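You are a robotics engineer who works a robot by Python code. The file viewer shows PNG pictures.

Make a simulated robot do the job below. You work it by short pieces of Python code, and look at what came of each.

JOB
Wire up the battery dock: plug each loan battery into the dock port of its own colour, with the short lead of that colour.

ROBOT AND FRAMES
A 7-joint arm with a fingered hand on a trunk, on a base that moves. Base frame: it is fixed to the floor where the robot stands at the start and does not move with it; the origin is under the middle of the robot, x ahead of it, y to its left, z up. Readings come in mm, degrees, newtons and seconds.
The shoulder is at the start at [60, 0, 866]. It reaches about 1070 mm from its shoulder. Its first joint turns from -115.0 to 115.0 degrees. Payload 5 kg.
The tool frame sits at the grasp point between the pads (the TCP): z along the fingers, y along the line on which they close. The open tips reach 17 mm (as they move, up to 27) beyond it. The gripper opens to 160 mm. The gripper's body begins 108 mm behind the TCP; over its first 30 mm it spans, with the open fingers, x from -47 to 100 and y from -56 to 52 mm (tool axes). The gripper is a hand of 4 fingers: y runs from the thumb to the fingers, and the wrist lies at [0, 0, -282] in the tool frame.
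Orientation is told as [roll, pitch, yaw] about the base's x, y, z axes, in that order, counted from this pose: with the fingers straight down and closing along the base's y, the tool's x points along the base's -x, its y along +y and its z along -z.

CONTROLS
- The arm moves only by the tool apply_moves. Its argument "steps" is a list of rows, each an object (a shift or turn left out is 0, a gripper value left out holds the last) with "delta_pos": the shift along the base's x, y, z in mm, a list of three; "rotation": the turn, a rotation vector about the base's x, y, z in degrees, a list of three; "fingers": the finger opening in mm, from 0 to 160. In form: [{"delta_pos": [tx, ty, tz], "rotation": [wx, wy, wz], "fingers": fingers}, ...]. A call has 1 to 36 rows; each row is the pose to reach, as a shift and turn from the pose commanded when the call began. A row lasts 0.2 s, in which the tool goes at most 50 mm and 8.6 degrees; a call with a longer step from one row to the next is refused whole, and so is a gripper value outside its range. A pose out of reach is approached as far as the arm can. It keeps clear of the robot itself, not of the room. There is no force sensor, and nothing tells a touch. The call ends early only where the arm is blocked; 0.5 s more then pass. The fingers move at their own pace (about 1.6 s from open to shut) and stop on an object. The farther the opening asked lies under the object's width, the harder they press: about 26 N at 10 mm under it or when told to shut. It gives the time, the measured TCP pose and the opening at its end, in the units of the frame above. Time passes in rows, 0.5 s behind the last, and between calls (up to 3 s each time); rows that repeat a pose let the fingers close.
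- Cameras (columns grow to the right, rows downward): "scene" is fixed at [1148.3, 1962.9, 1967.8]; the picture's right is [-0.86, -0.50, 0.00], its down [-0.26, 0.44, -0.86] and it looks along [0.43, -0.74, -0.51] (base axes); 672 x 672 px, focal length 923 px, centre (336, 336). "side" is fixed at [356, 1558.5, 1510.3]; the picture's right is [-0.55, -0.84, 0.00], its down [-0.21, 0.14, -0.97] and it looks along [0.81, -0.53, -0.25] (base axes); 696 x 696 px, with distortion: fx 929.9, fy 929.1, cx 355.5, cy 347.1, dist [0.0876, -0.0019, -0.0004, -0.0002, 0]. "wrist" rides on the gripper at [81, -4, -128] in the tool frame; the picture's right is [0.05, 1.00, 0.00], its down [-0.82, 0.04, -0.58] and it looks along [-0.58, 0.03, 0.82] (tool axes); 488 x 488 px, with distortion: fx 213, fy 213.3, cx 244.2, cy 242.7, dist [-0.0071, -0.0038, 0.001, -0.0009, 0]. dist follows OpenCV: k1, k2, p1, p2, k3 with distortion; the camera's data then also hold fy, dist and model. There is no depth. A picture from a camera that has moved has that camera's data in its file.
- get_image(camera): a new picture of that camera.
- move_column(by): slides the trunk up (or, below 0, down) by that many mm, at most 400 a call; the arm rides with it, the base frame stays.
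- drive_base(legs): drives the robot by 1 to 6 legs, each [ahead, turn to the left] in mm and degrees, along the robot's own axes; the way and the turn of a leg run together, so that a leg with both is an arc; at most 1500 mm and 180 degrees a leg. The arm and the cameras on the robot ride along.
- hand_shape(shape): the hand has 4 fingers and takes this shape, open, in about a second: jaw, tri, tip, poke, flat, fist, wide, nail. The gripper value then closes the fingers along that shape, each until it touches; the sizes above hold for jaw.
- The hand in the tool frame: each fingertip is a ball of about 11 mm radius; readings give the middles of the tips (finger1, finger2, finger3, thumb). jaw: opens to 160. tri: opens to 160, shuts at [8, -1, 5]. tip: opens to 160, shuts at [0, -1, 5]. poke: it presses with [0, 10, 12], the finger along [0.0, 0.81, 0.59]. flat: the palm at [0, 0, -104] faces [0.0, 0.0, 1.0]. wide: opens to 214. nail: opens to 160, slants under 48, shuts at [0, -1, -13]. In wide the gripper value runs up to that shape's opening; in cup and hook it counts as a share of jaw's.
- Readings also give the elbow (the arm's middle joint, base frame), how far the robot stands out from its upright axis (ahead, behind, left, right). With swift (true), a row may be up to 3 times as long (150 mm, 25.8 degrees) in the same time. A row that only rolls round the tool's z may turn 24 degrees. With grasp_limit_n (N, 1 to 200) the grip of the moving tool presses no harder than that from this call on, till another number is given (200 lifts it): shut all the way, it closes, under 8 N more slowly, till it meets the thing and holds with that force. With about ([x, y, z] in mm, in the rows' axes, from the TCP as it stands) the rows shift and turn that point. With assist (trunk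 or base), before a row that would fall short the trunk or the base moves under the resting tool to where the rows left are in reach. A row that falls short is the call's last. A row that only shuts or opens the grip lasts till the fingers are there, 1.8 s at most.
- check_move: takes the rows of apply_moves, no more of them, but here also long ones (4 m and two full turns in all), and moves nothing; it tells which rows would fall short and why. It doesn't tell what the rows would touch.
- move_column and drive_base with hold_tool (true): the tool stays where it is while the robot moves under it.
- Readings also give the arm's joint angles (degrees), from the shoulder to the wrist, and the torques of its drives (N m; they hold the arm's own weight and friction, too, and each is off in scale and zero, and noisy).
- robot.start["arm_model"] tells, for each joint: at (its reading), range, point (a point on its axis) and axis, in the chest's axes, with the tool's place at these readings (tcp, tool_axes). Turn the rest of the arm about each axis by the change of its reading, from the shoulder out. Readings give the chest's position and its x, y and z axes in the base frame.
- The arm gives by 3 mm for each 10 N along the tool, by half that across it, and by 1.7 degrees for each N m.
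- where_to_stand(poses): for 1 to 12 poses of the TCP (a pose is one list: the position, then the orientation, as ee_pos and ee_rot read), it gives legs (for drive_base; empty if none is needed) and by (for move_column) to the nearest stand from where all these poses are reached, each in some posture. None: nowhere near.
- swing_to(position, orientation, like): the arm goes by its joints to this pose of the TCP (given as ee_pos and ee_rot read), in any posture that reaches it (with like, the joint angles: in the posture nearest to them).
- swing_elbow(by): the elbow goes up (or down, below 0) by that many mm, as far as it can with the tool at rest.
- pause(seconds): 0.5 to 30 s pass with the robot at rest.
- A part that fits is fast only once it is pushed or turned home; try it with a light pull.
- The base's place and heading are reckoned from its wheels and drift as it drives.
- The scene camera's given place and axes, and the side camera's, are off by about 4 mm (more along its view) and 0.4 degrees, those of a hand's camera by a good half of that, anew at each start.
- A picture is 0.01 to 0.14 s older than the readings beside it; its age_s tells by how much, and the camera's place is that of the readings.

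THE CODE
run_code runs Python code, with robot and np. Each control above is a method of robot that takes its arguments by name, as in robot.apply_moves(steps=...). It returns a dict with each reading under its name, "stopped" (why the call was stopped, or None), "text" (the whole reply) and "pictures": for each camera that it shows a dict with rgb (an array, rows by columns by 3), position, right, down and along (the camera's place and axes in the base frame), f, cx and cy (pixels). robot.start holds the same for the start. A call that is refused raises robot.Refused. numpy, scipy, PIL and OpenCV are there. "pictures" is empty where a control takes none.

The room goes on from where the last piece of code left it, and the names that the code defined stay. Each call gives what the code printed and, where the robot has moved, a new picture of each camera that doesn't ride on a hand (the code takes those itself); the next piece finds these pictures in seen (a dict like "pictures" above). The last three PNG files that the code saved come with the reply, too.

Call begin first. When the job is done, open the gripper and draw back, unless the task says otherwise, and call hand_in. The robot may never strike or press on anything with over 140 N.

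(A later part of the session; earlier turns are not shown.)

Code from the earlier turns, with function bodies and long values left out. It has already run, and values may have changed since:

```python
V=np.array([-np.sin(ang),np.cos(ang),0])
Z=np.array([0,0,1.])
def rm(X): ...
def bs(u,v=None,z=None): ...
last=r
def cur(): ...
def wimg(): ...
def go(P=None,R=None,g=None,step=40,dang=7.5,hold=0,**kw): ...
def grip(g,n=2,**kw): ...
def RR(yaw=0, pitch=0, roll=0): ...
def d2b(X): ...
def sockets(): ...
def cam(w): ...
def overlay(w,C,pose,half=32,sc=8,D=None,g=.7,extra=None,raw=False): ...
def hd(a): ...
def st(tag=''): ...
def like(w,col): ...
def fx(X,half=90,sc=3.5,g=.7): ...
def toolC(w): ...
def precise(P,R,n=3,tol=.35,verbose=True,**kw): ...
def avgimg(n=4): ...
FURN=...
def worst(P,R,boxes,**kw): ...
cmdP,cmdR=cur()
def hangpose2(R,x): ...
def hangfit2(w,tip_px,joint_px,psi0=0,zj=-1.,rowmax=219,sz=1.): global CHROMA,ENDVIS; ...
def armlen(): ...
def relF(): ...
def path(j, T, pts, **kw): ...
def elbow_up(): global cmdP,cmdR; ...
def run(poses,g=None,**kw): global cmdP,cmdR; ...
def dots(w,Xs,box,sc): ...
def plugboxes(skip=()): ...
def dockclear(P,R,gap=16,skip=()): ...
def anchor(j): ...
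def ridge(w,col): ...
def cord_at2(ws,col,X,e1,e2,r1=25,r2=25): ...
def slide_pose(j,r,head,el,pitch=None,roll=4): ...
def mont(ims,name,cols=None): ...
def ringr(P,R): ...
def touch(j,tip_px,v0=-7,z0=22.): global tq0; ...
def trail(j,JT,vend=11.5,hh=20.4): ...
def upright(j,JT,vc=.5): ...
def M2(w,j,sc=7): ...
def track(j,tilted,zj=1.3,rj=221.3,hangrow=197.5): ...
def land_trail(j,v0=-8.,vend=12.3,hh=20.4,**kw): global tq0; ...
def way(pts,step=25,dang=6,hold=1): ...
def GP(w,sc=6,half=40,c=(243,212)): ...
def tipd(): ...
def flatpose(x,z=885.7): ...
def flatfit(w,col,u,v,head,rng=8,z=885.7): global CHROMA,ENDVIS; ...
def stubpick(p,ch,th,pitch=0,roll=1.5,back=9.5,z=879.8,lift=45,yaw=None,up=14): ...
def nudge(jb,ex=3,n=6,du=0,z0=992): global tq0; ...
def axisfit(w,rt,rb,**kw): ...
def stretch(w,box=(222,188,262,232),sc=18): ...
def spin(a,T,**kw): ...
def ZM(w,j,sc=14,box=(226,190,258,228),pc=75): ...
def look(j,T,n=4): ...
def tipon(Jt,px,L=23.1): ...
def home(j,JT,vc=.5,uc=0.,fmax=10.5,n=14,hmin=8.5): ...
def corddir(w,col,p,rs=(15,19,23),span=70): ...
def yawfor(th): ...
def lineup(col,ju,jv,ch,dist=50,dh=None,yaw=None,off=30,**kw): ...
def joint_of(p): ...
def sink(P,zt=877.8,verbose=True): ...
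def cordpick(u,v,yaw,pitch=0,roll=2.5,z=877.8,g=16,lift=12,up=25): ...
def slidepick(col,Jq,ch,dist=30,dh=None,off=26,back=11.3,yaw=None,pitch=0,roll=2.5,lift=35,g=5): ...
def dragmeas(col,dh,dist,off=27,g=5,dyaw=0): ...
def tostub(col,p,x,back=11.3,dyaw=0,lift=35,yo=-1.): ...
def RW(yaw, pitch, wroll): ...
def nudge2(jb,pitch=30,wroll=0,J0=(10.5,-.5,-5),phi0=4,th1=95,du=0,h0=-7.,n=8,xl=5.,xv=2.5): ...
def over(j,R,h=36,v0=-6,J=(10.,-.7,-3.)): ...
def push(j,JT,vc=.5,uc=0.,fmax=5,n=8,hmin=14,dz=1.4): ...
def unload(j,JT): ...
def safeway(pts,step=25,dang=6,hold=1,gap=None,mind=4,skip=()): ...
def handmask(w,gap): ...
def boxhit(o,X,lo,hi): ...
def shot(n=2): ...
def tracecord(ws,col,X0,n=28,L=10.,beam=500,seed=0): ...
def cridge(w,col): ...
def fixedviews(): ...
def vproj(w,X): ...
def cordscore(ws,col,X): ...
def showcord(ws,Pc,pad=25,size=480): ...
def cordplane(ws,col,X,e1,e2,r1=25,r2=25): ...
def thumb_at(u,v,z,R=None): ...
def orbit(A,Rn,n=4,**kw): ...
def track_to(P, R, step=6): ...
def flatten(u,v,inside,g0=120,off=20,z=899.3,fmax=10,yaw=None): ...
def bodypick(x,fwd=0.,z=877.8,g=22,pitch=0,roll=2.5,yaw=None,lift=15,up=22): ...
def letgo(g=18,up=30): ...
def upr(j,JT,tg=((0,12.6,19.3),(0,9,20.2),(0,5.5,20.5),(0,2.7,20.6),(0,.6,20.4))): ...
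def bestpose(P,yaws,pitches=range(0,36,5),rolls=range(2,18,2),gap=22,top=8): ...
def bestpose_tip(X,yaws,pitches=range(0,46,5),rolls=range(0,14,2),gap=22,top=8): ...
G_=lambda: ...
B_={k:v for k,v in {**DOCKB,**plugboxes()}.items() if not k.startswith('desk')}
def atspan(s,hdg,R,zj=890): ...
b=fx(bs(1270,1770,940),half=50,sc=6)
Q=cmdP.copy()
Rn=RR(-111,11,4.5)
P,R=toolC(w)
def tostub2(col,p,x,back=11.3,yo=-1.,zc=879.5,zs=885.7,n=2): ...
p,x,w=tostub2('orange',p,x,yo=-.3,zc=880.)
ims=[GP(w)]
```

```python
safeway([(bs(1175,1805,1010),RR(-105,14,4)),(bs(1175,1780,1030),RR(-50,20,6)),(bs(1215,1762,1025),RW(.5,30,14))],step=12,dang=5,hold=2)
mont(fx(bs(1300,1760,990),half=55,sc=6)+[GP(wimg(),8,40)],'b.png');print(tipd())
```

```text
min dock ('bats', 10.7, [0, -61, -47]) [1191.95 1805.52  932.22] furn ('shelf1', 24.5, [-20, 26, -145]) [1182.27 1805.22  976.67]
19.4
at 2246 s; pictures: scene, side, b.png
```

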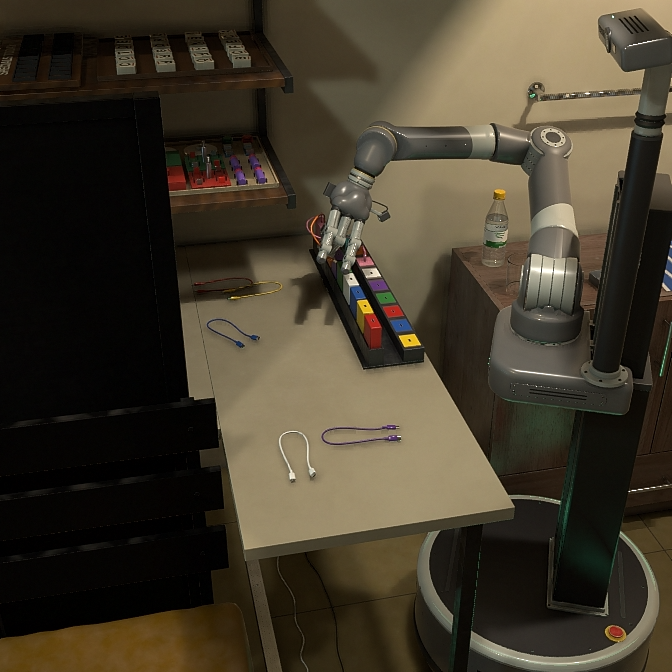

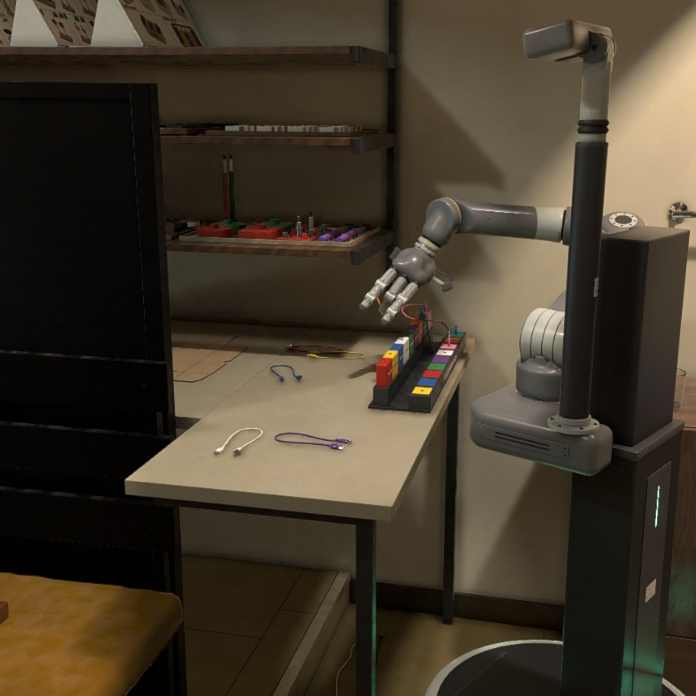

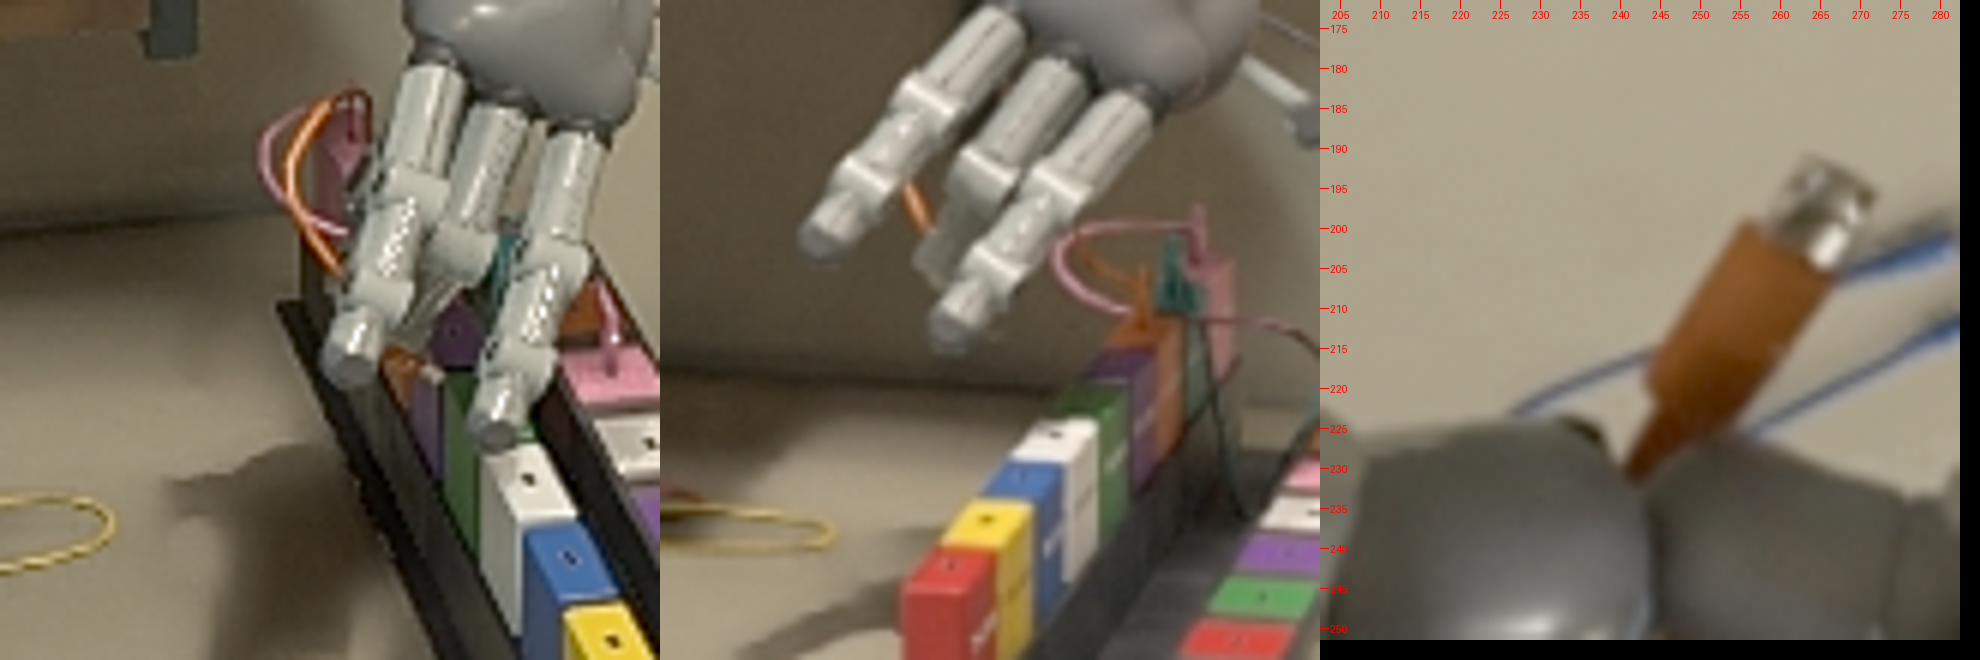

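```python
R=RW(.5,30,14);ims=[]
for u_ in (1255,1285,1305):
    safeway([(bs(u_,1760,1020),R)],step=10,hold=2);ims.append(GP(wimg(),6,40))
mont(ims,'a.png');mont(fx(bs(1330,1760,1010),half=55,sc=6),'b.png')
```

```text
min dock ('bats', 35.8, [30, 100, 4]) [1255. 1760. 1020.] furn ('shelf1', 65.6, [-30, 57, -72]) [1255. 1760. 1020.]
min dock ('bats', 35.8, [30, 100, 4]) [1262.5 1760.  1020. ] furn ('shelf1', 63.0, [-30, 70, -58]) [1285. 1760. 1020.]
min dock ('plug15', 35.3, [0, -47, -30]) [1305. 1760. 1020.] furn ('shelf1', 63.0, [-30, 70, -58]) [1291.67 1760.   1020.  ]
at 2251 s; pictures: scene, side, a.png, b.png
```

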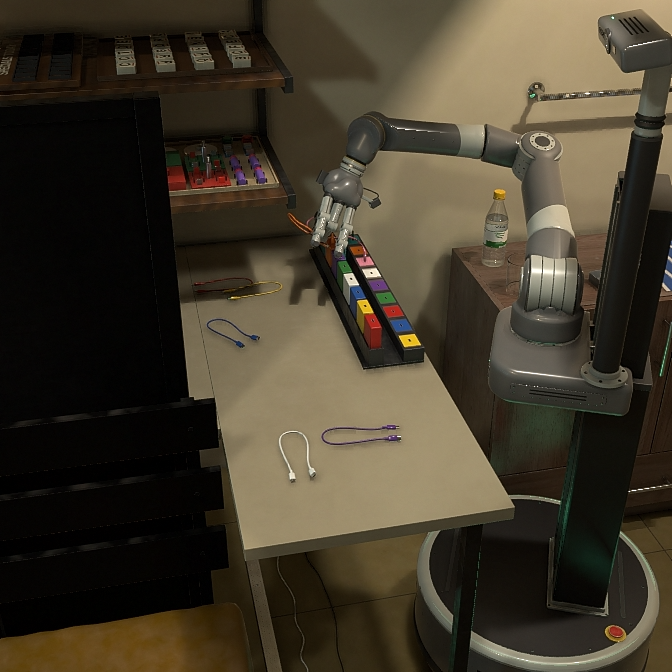

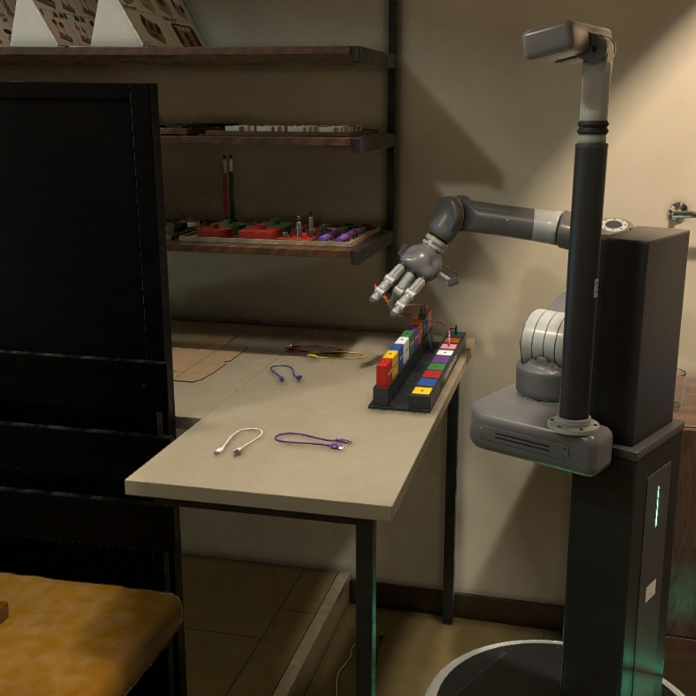

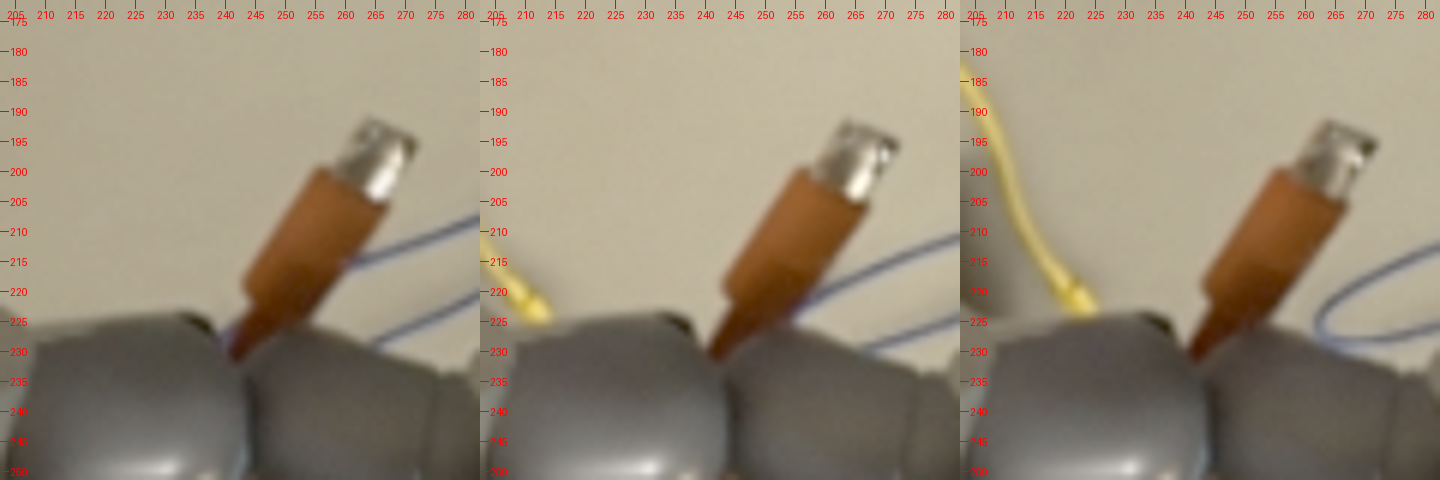

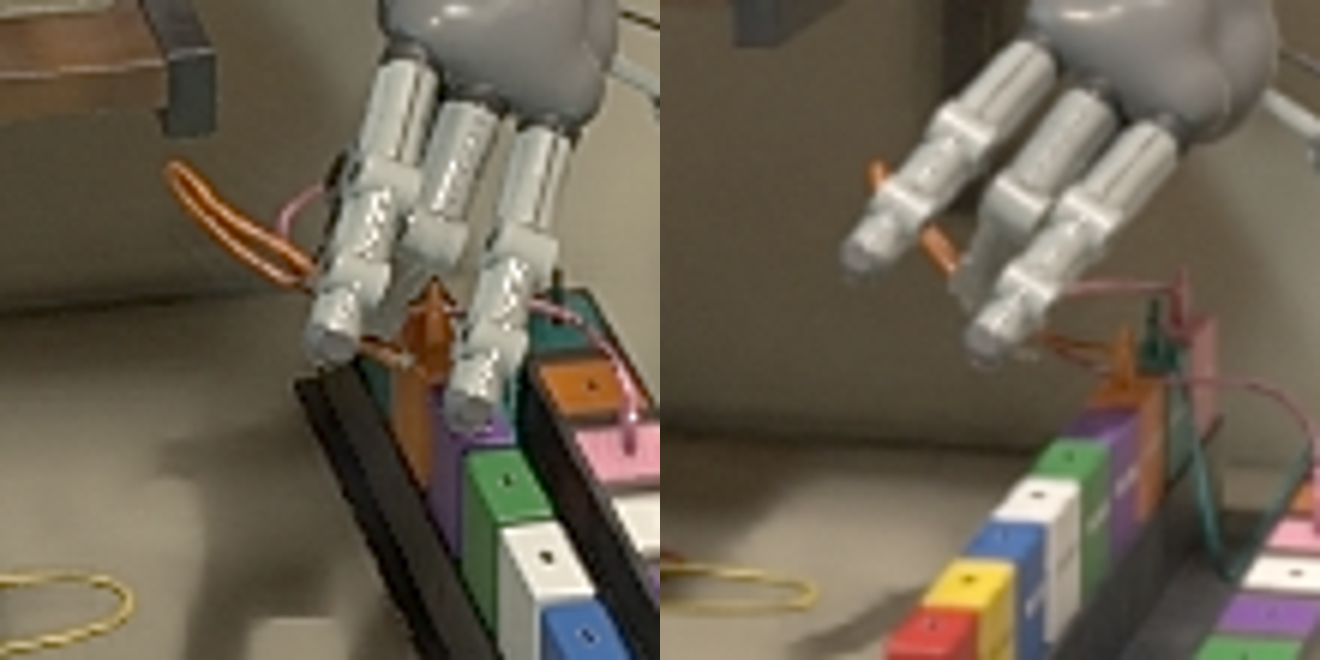

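```python
ims=[];P_=bs(1305,1755,1025)
for y_ in (-15,-30,-45,-60,-75):
    safeway([(P_,RR(y_,25,10))],step=10,dang=4,hold=2);w=wimg();ims.append(GP(w,4,40))
    L=like(w,'orange');c=np.nonzero(L[203:210,215:275].mean(0)>.5)[0];cc=c.mean()+215 if len(c) else -1;print(y_,cc)
    if cc<247:break
mont(ims,'a.png');mont(fx(bs(1330,1760,1010),half=55,sc=6),'b.png')
```

```text
min dock ('plug15', 35.3, [0, -47, -30]) [1305.   1758.75 1021.25] furn ('shelf1', 53.1, [-30, 70, -58]) [1305. 1755. 1025.]
-15 254.6315789473684
min dock ('plug15', 36.3, [0, -33, -13]) [1305. 1755. 1025.] furn ('shelf1', 42.4, [-30, 70, -58]) [1305. 1755. 1025.]
-30 250.34782608695653
min dock ('plug15', 36.3, [0, -33, -13]) [1305. 1755. 1025.] furn ('shelf1', 34.7, [-30, 70, -58]) [1305. 1755. 1025.]
-45 258.5
min dock ('bats', 37.4, [0, -33, -13]) [1305. 1755. 1025.] furn ('shelf1', 30.3, [-30, 70, -58]) [1305. 1755. 1025.]
-60 258.5
min dock ('bats', 37.4, [0, -33, -13]) [1305. 1755. 1025.] furn ('shelf1', 26.5, [-30, 57, -72]) [1305. 1755. 1025.]
-75 258.5
at 2259 s; pictures: scene, side, a.png, b.png
```

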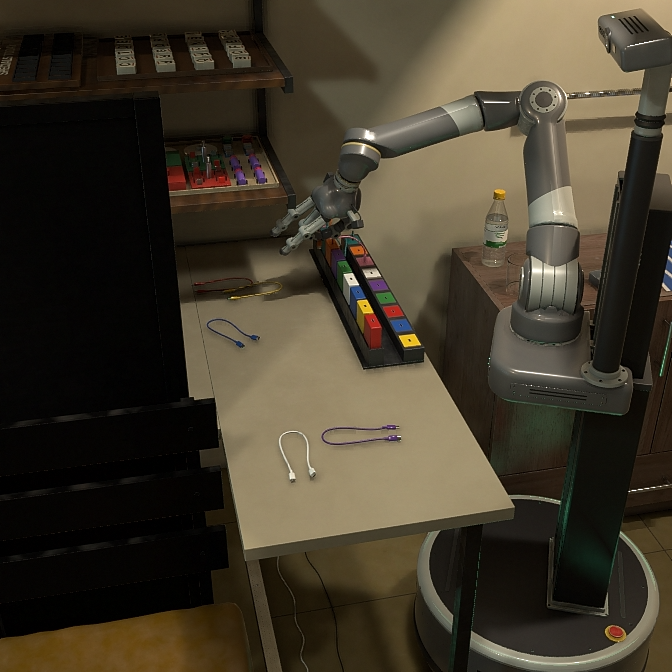

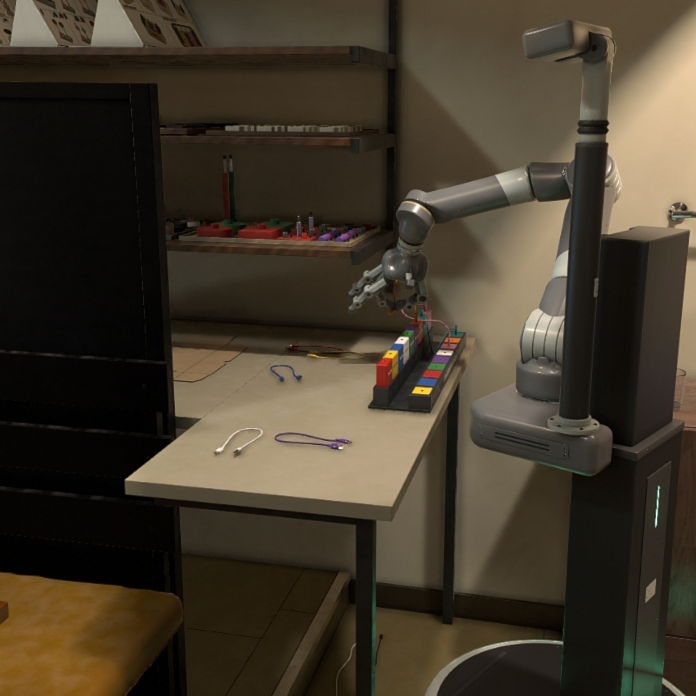

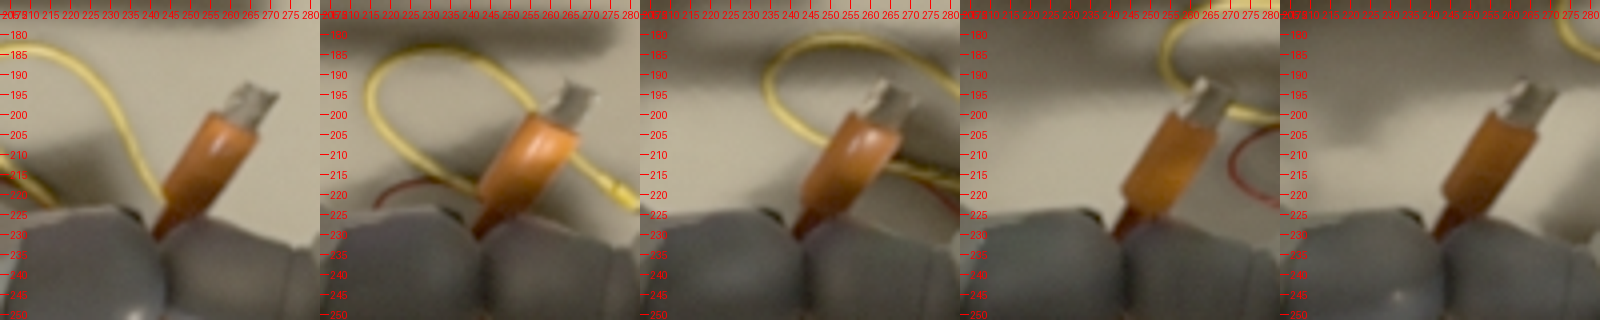

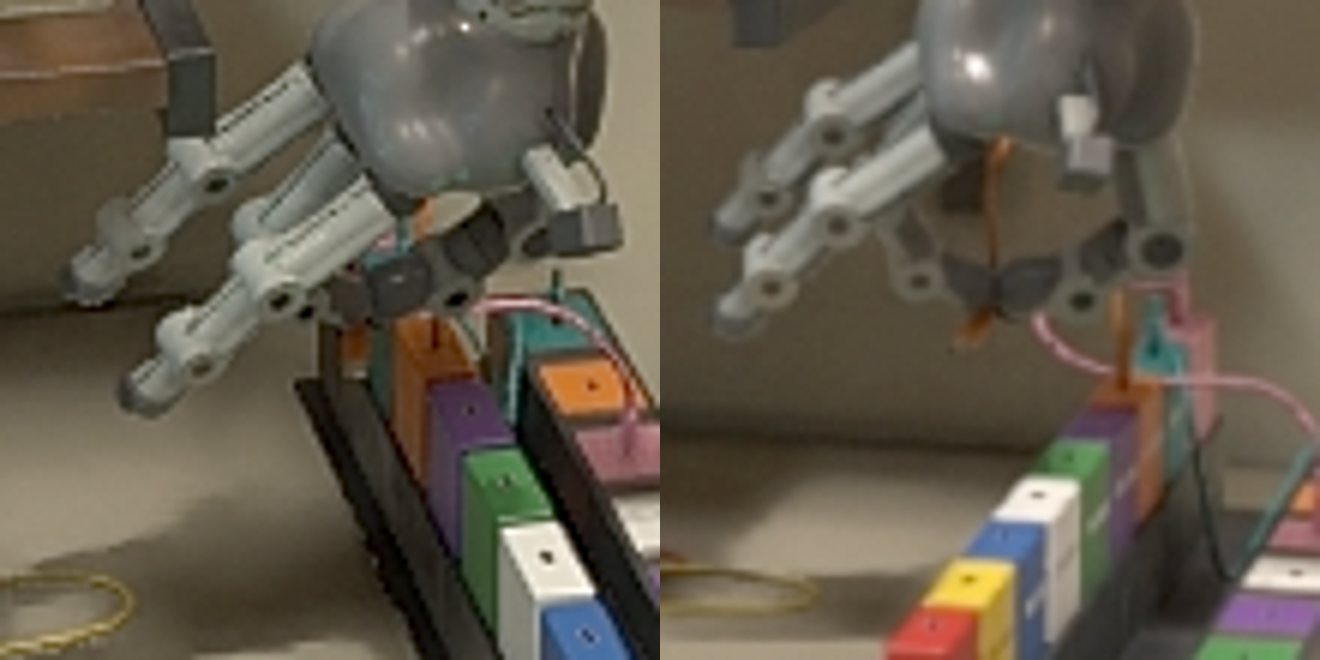

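```python
ims=[]
for y_ in (-30,0,15):
    safeway([(P_,RW(y_,30,12))],step=10,dang=4,hold=2);w=wimg();ims.append(GP(w,6,40));print(last['joint angles'])
mont(ims,'a.png');mont(fx(bs(1330,1760,1010),half=55,sc=6),'b.png')
```

```text
min dock ('plug15', 35.8, [0, -33, -13]) [1305. 1755. 1025.] furn ('shelf1', 27.3, [-30, 57, -72]) [1305. 1755. 1025.]
[89.5, 56.7, 96.6, 106.3, -76.2, 71.0, -84.1]
min dock ('plug15', 34.4, [0, -47, -30]) [1305. 1755. 1025.] furn ('shelf1', 40.8, [-30, 70, -58]) [1305. 1755. 1025.]
[88.3, 67.3, 98.3, 98.8, -71.3, 79.2, -123.9]
min dock ('bats', 33.7, [30, 100, 4]) [1305. 1755. 1025.] furn ('shelf1', 69.3, [-30, 70, -58]) [1305. 1755. 1025.]
ELBOW LOW [1251.23 1255.99 1198.1 ]
[85.5, 70.6, 97.6, 92.5, -69.0, 86.8, -145.3]
at 2266 s; pictures: scene, side, a.png, b.png
```

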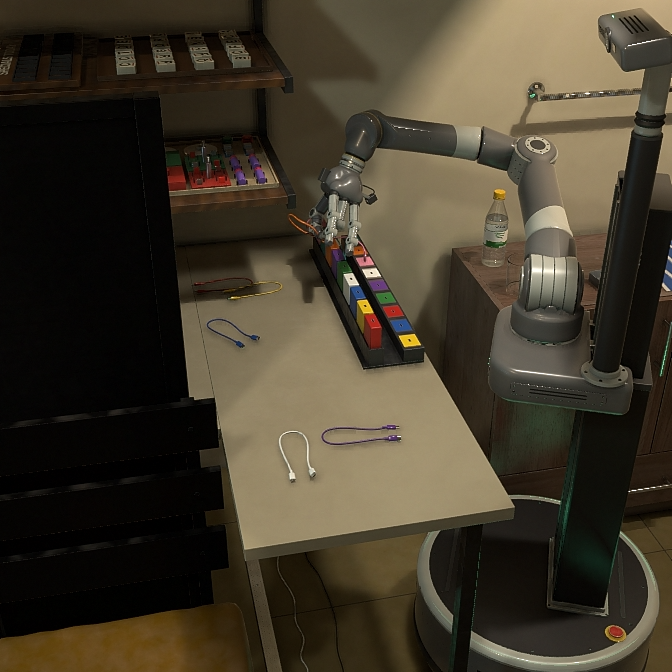

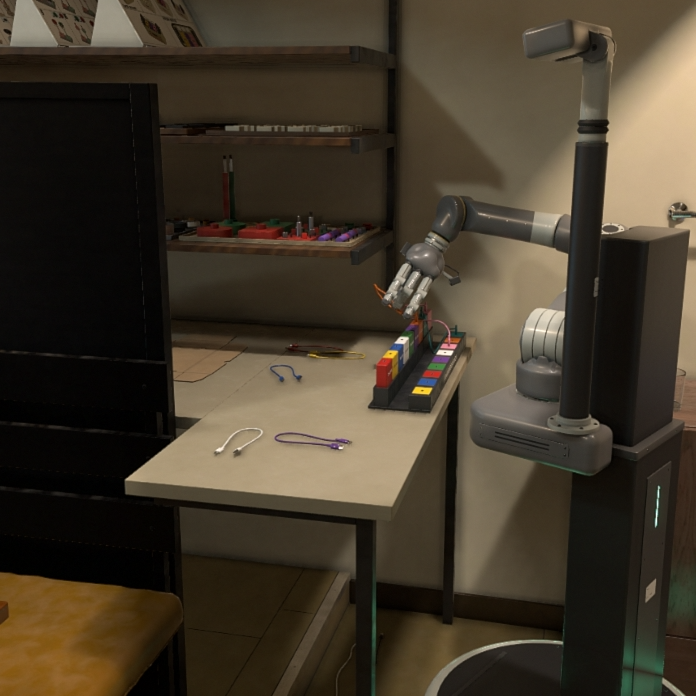

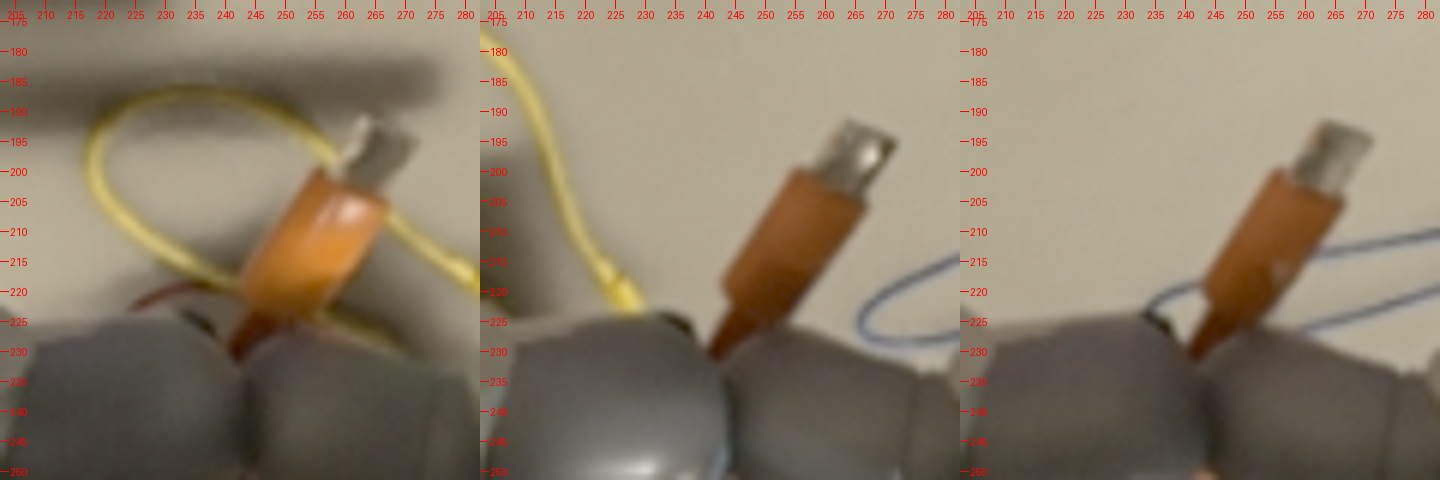

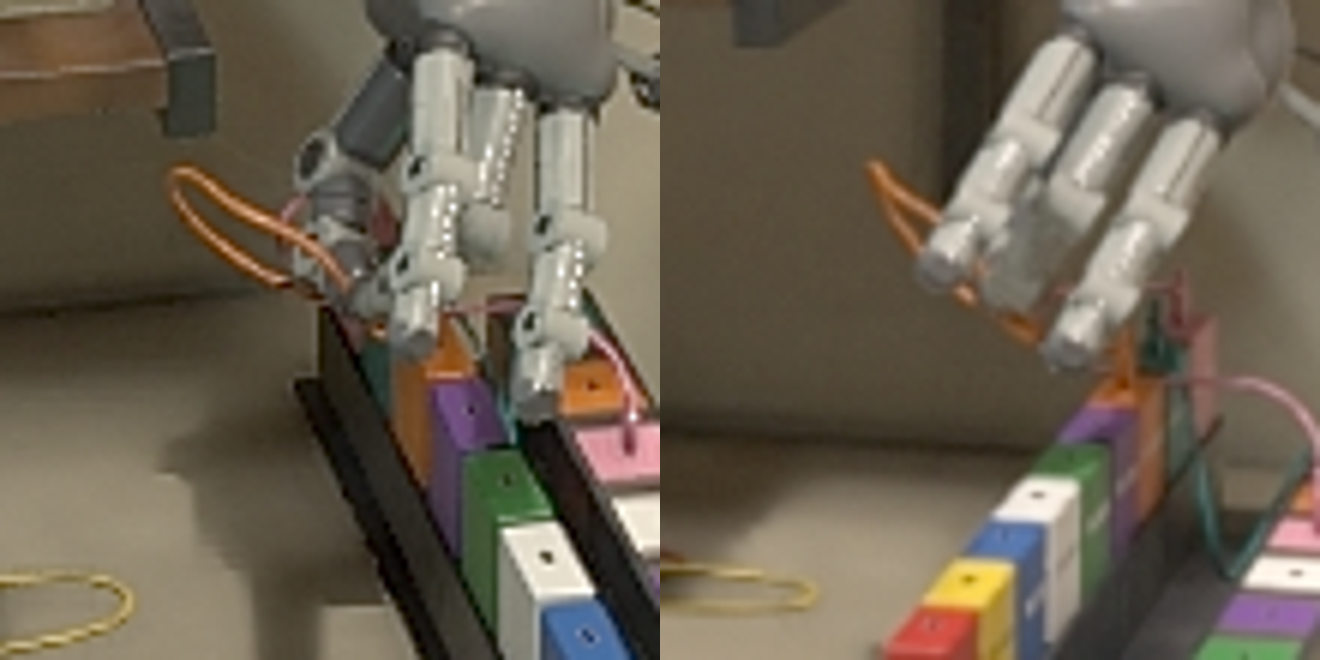

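```python
elbow_up();R=RW(0,30,4);CG=np.array([0,-1.5,-4.])
safeway([(bs(1320,1745,1045),R),(bs(1392,1735,1045),R)],step=10,dang=4,hold=2);ims=[GP(wimg(),6,45)]
mont(ims+fx(bs(1380,1760,1010),half=45,sc=6),'b.png')
```

```text
elbow [1160.76 1316.85 1350.7 ] [79.2, 39.7, 63.2, 92.3, -20.1, 72.2, -171.1]
min dock ('bats', 35.5, [30, 100, 4]) [1308. 1753. 1029.] furn ('shelf1', 68.2, [-30, 97, -36]) [1320. 1745. 1045.]
at 2272 s; pictures: scene, side, b.png
```

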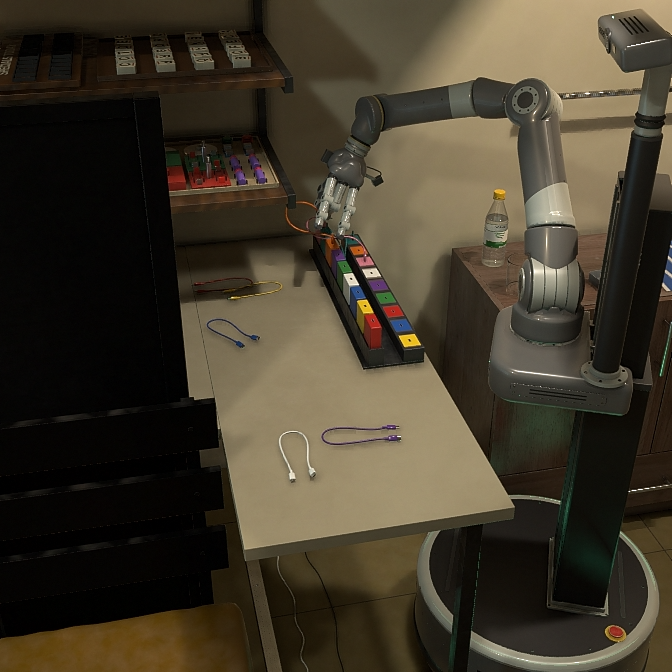

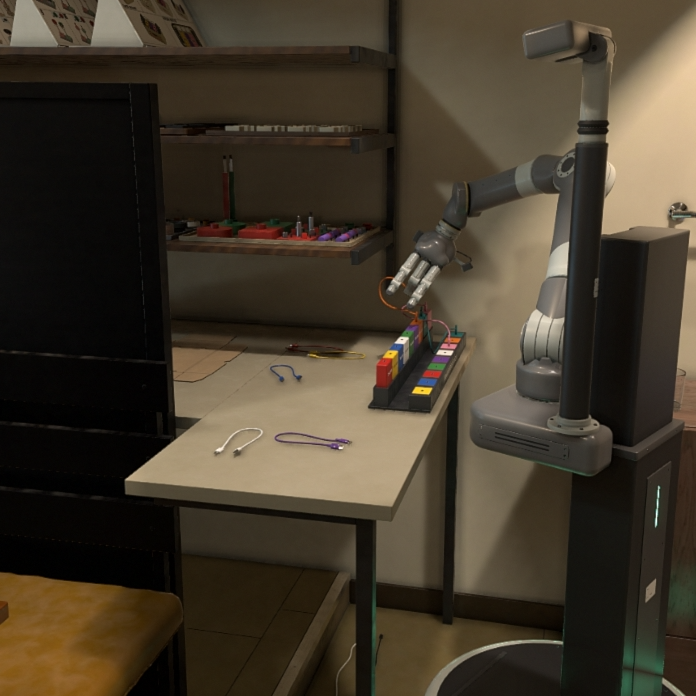

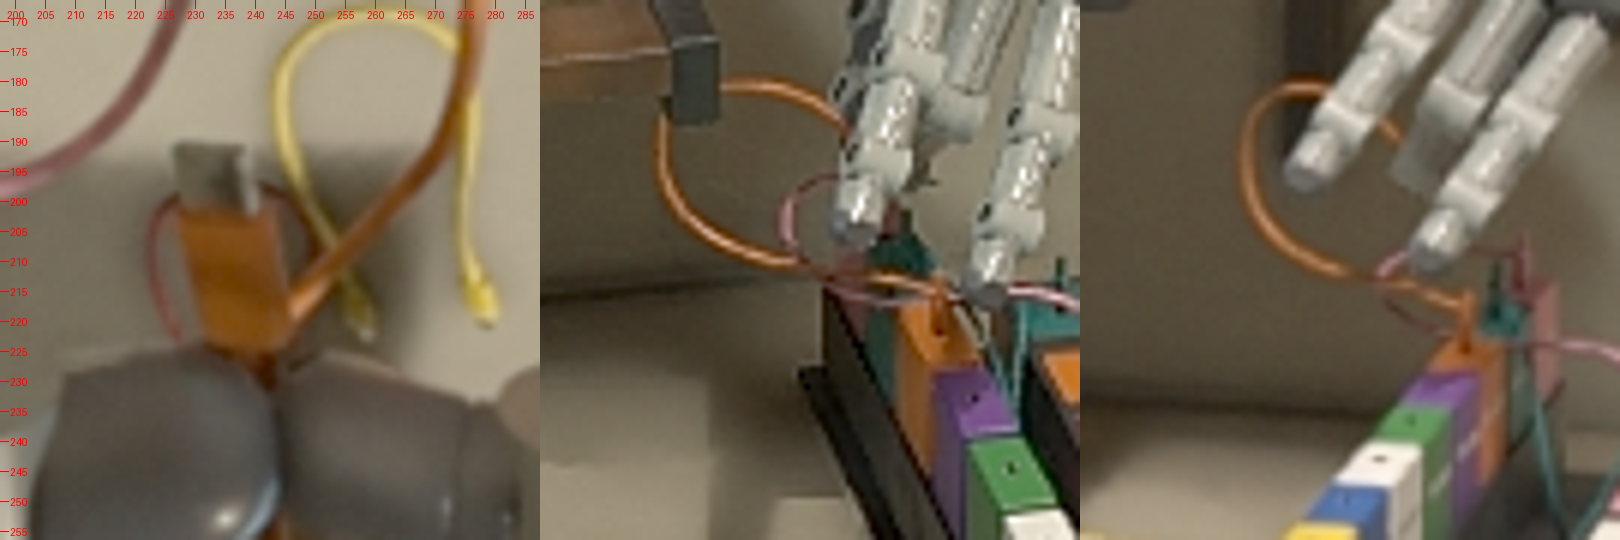

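```python
def nudgepath(jb,pitch=30,wroll=0,J0=(10.5,-.5,-5),phi0=4,th1=95,du=0,h0=-7.,xl=5.,xv=2.5,yaw=.5):
    R=RW(yaw,pitch,wroll);S=sockets()[jb]+[du,0,0];J0=np.array(J0);up=Z
    th0=pitch+phi0
    def pose(th,f,off=0): return d2b(S+[0,13.3+23.1*np.cos(np.radians(th))+off-xv*f,h0])+up*(23.1*np.sin(np.radians(th))+xl*f)-R@J0
    return R,pose,th0,th1
for wr in (6,10):
  for du in (8,14,20):
    R,pose,th0,th1=nudgepath(15,wroll=wr,du=du,J0=(10.5,-4,-6))
    print(wr,du,[worst(pose(th0+(th1-th0)*f,f),R,B_,gap=2,shut=True,shape='nail') for f in (0,.6,1)],rm(pose(th1,1)))
```

```text
6 8 [('bats', -5.5, [30, 100, 4]), ('bats', -1.0, [30, 100, 4]), ('bats', 2.3, [30, 100, 4])] [1372.37 1729.72 1002.18]
6 14 [('bats', -5.4, [30, 100, 4]), ('bats', -1.0, [30, 100, 4]), ('bats', 2.3, [30, 100, 4])] [1378.37 1729.77 1002.18]
6 20 [('bats', -5.4, [30, 100, 4]), ('bats', -1.0, [30, 100, 4]), ('bats', 2.3, [30, 100, 4])] [1384.37 1729.82 1002.18]
10 8 [('bats', -3.2, [30, 100, 4]), ('bats', 6.4, [30, 100, 4]), ('plug16', 9.0, [0, -47, -30])] [1372.41 1729.72 1002.47]
10 14 [('bats', -3.2, [30, 100, 4]), ('bats', 6.4, [30, 100, 4]), ('plug16', 8.1, [0, -33, -13])] [1378.41 1729.77 1002.47]
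10 20 [('bats', -3.1, [30, 100, 4]), ('bats', 6.4, [30, 100, 4]), ('plug16', 4.0, [0, -33, -13])] [1384.41 1729.82 1002.47]
at 2272 s; pictures: none, as the robot has not moved
```

```python
R,pose,th0,th1=nudgepath(15,wroll=13,du=13,J0=(10.5,-4,-6),h0=-6);P0=pose(th0,0,7)
safeway([(P0+Z*25+V*3,R)],step=8,dang=4,hold=1);ims=[GP(wimg(),6,45)]
safeway([(P0,R)],step=6,dang=4,hold=2,mind=-3);w=precise(P0,R,n=2,tol=.6,verbose=False);off=cmdP-P0;ims.append(GP(w,6,45))
mont(ims,'a.png');mont(fx(bs(1380,1760,1010),half=45,sc=6),'b.png')
```

```text
min dock ('bats', 29.2, [30, 100, 4]) [1377.2  1763.42 1013.58] furn ('shelf1', 64.0, [-52, 0, -137]) [1377.2  1763.42 1013.58]
min dock ('bats', 6.4, [30, 100, 4]) [1377.2  1760.42  988.58] furn ('shelf1', 64.6, [-52, 0, -137]) [1377.2  1762.82 1008.58]
at 2276 s; pictures: scene, side, a.png, b.png
```

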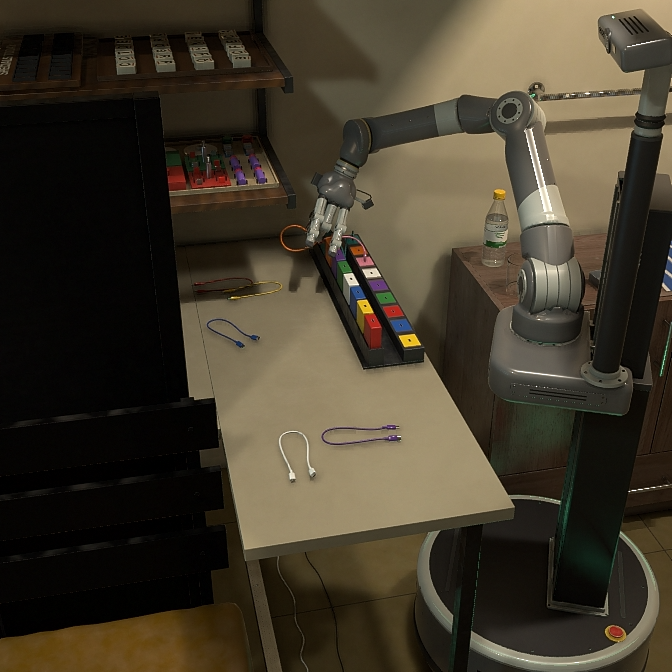

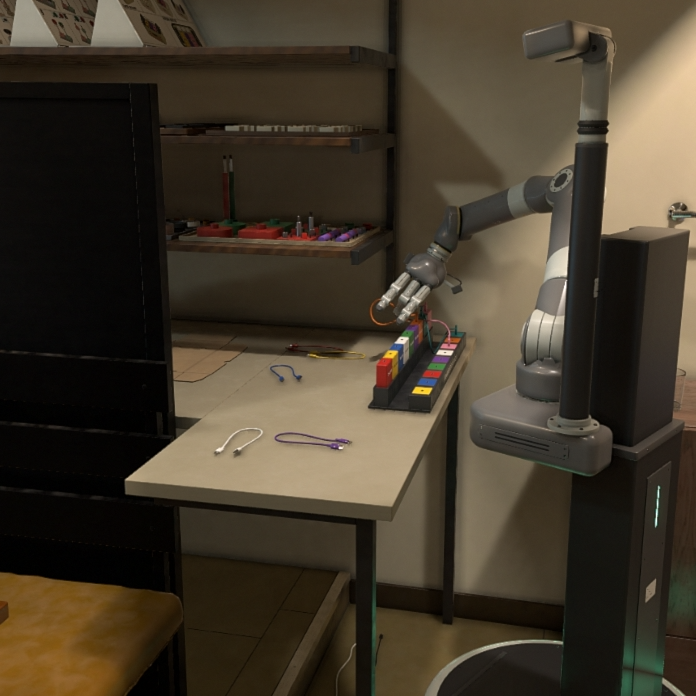

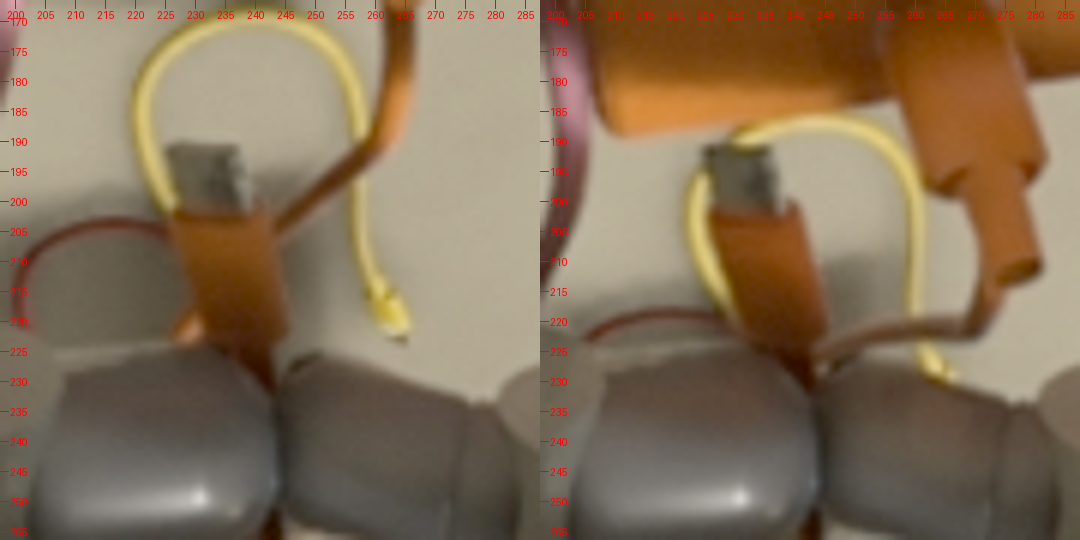

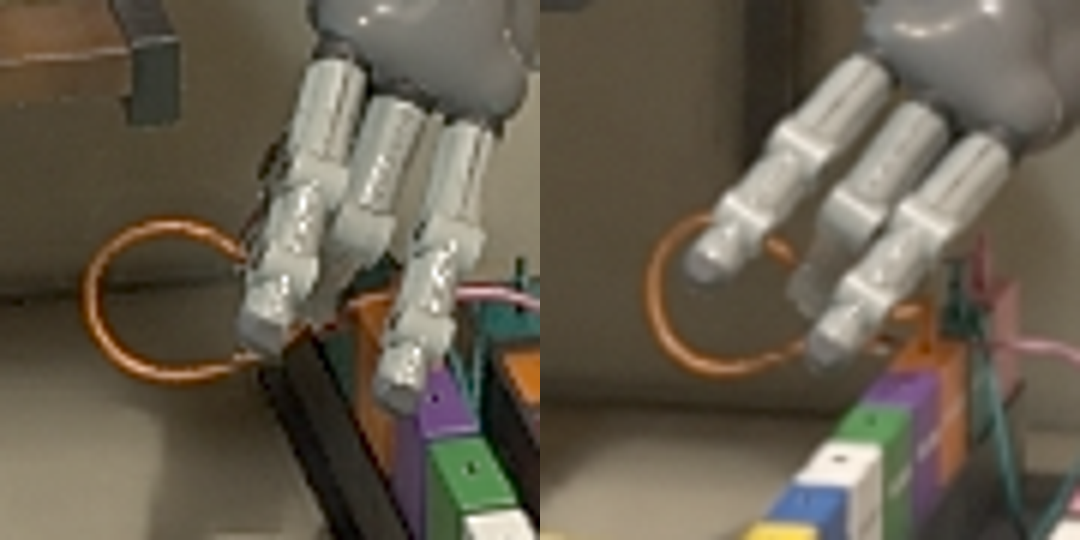

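```python
R,pose,th0,th1=nudgepath(15,wroll=13,du=12,J0=(10.5,-4,-7),h0=-6.5,phi0=-2)
ims=[];t0=np.array(last['joint torques']);n=9
for k in range(n+1):
    f=k/n;go(pose(th0+(th1-th0)*f,f)+off,step=2,hold=1);ims.append(GP(wimg(),6,26,(240,207)));print(round(th0+(th1-th0)*f),(np.array(last['joint torques'])-t0).round(1))
go(cmdP+V*10,step=3,hold=2);ims.append(GP(wimg(),6,26,(240,207)))
go(cmdP+V*4+Z*25,step=4,hold=4);ims.append(GP(wimg(),6,26,(240,207)));print(tipd());mont(ims,'a.png',6)
```

```text
28 [-0.4  0.6 -0.4  0.2 -0.2  0.1  0.1]
35 [ 0.3  0.4  0.  -0.1 -0.1  0.2  0. ]
43 [ 0.2 -0.  -0.2 -0.1 -0.2  0.2  0.1]
50 [-0.2  0.7 -0.3 -0.4 -0.3  0.3 -0. ]
58 [ 0.6  0.3 -0.  -0.2 -0.2  0.3 -0. ]
65 [ 0.6  0.3  0.1  0.1 -0.   0.3  0. ]
73 [ 0.8  1.3 -0.3 -0.3 -0.2  0.3 -0. ]
80 [ 0.2  0.9  0.  -0.2 -0.   0.3 -0. ]
88 [ 0.4  0.9  0.1 -0.1  0.   0.2 -0. ]
95 [ 0.4  1.4 -0.2 -0.3 -0.2  0.3 -0. ]
20.1
at 2289 s; pictures: scene, side, a.png
```

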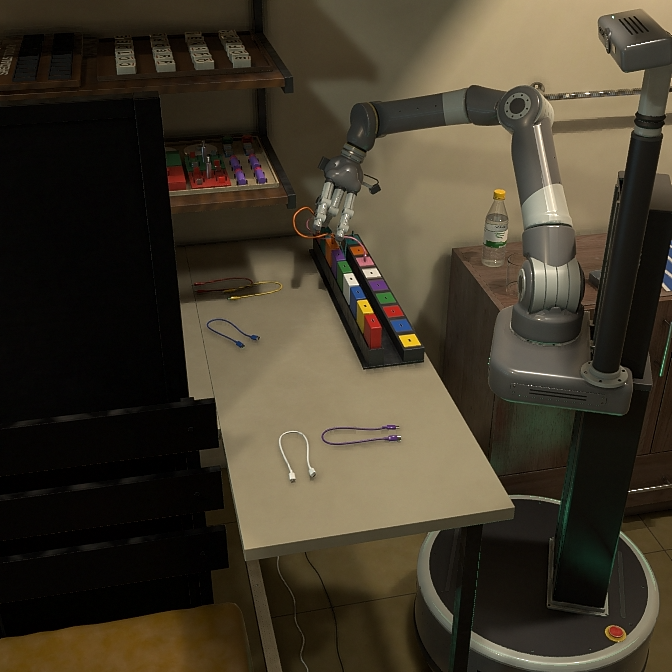

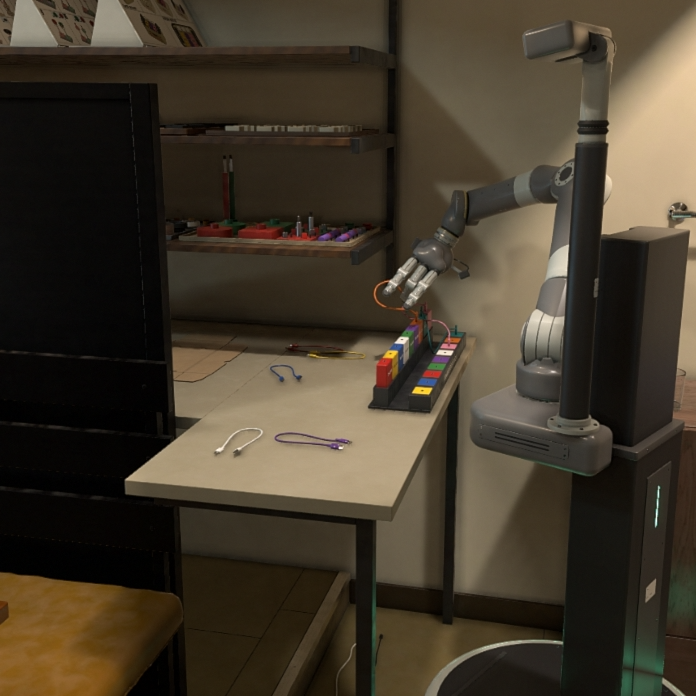

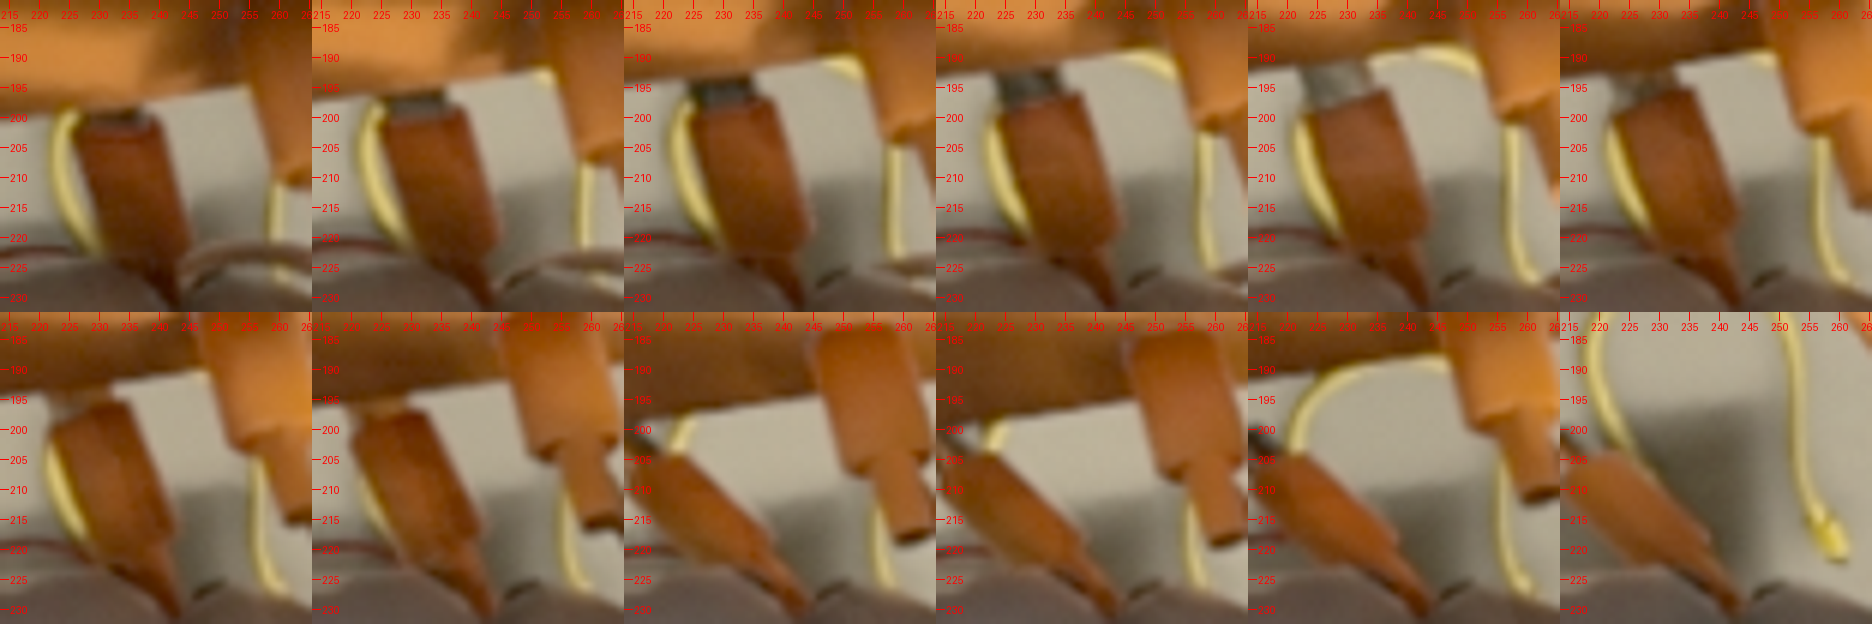

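```python
w=avgimg(4);st();mont([GP(w,10,38,(232,215))]+fx(cmdP,half=25,sc=12),'a.png')
```

```text
err [ 0.08  0.52 -1.01] rot [-0.17  0.07  0.1 ] gap 0.0 tips [[-0.5, 8.4, -10.8], [0.7, -11.7, -13.5]] idle -3.4 -4.3 tq [0.55, -22.22, 7.82, -6.8, 1.22, 0.22, 0.18]
at 2289 s; pictures: a.png
```

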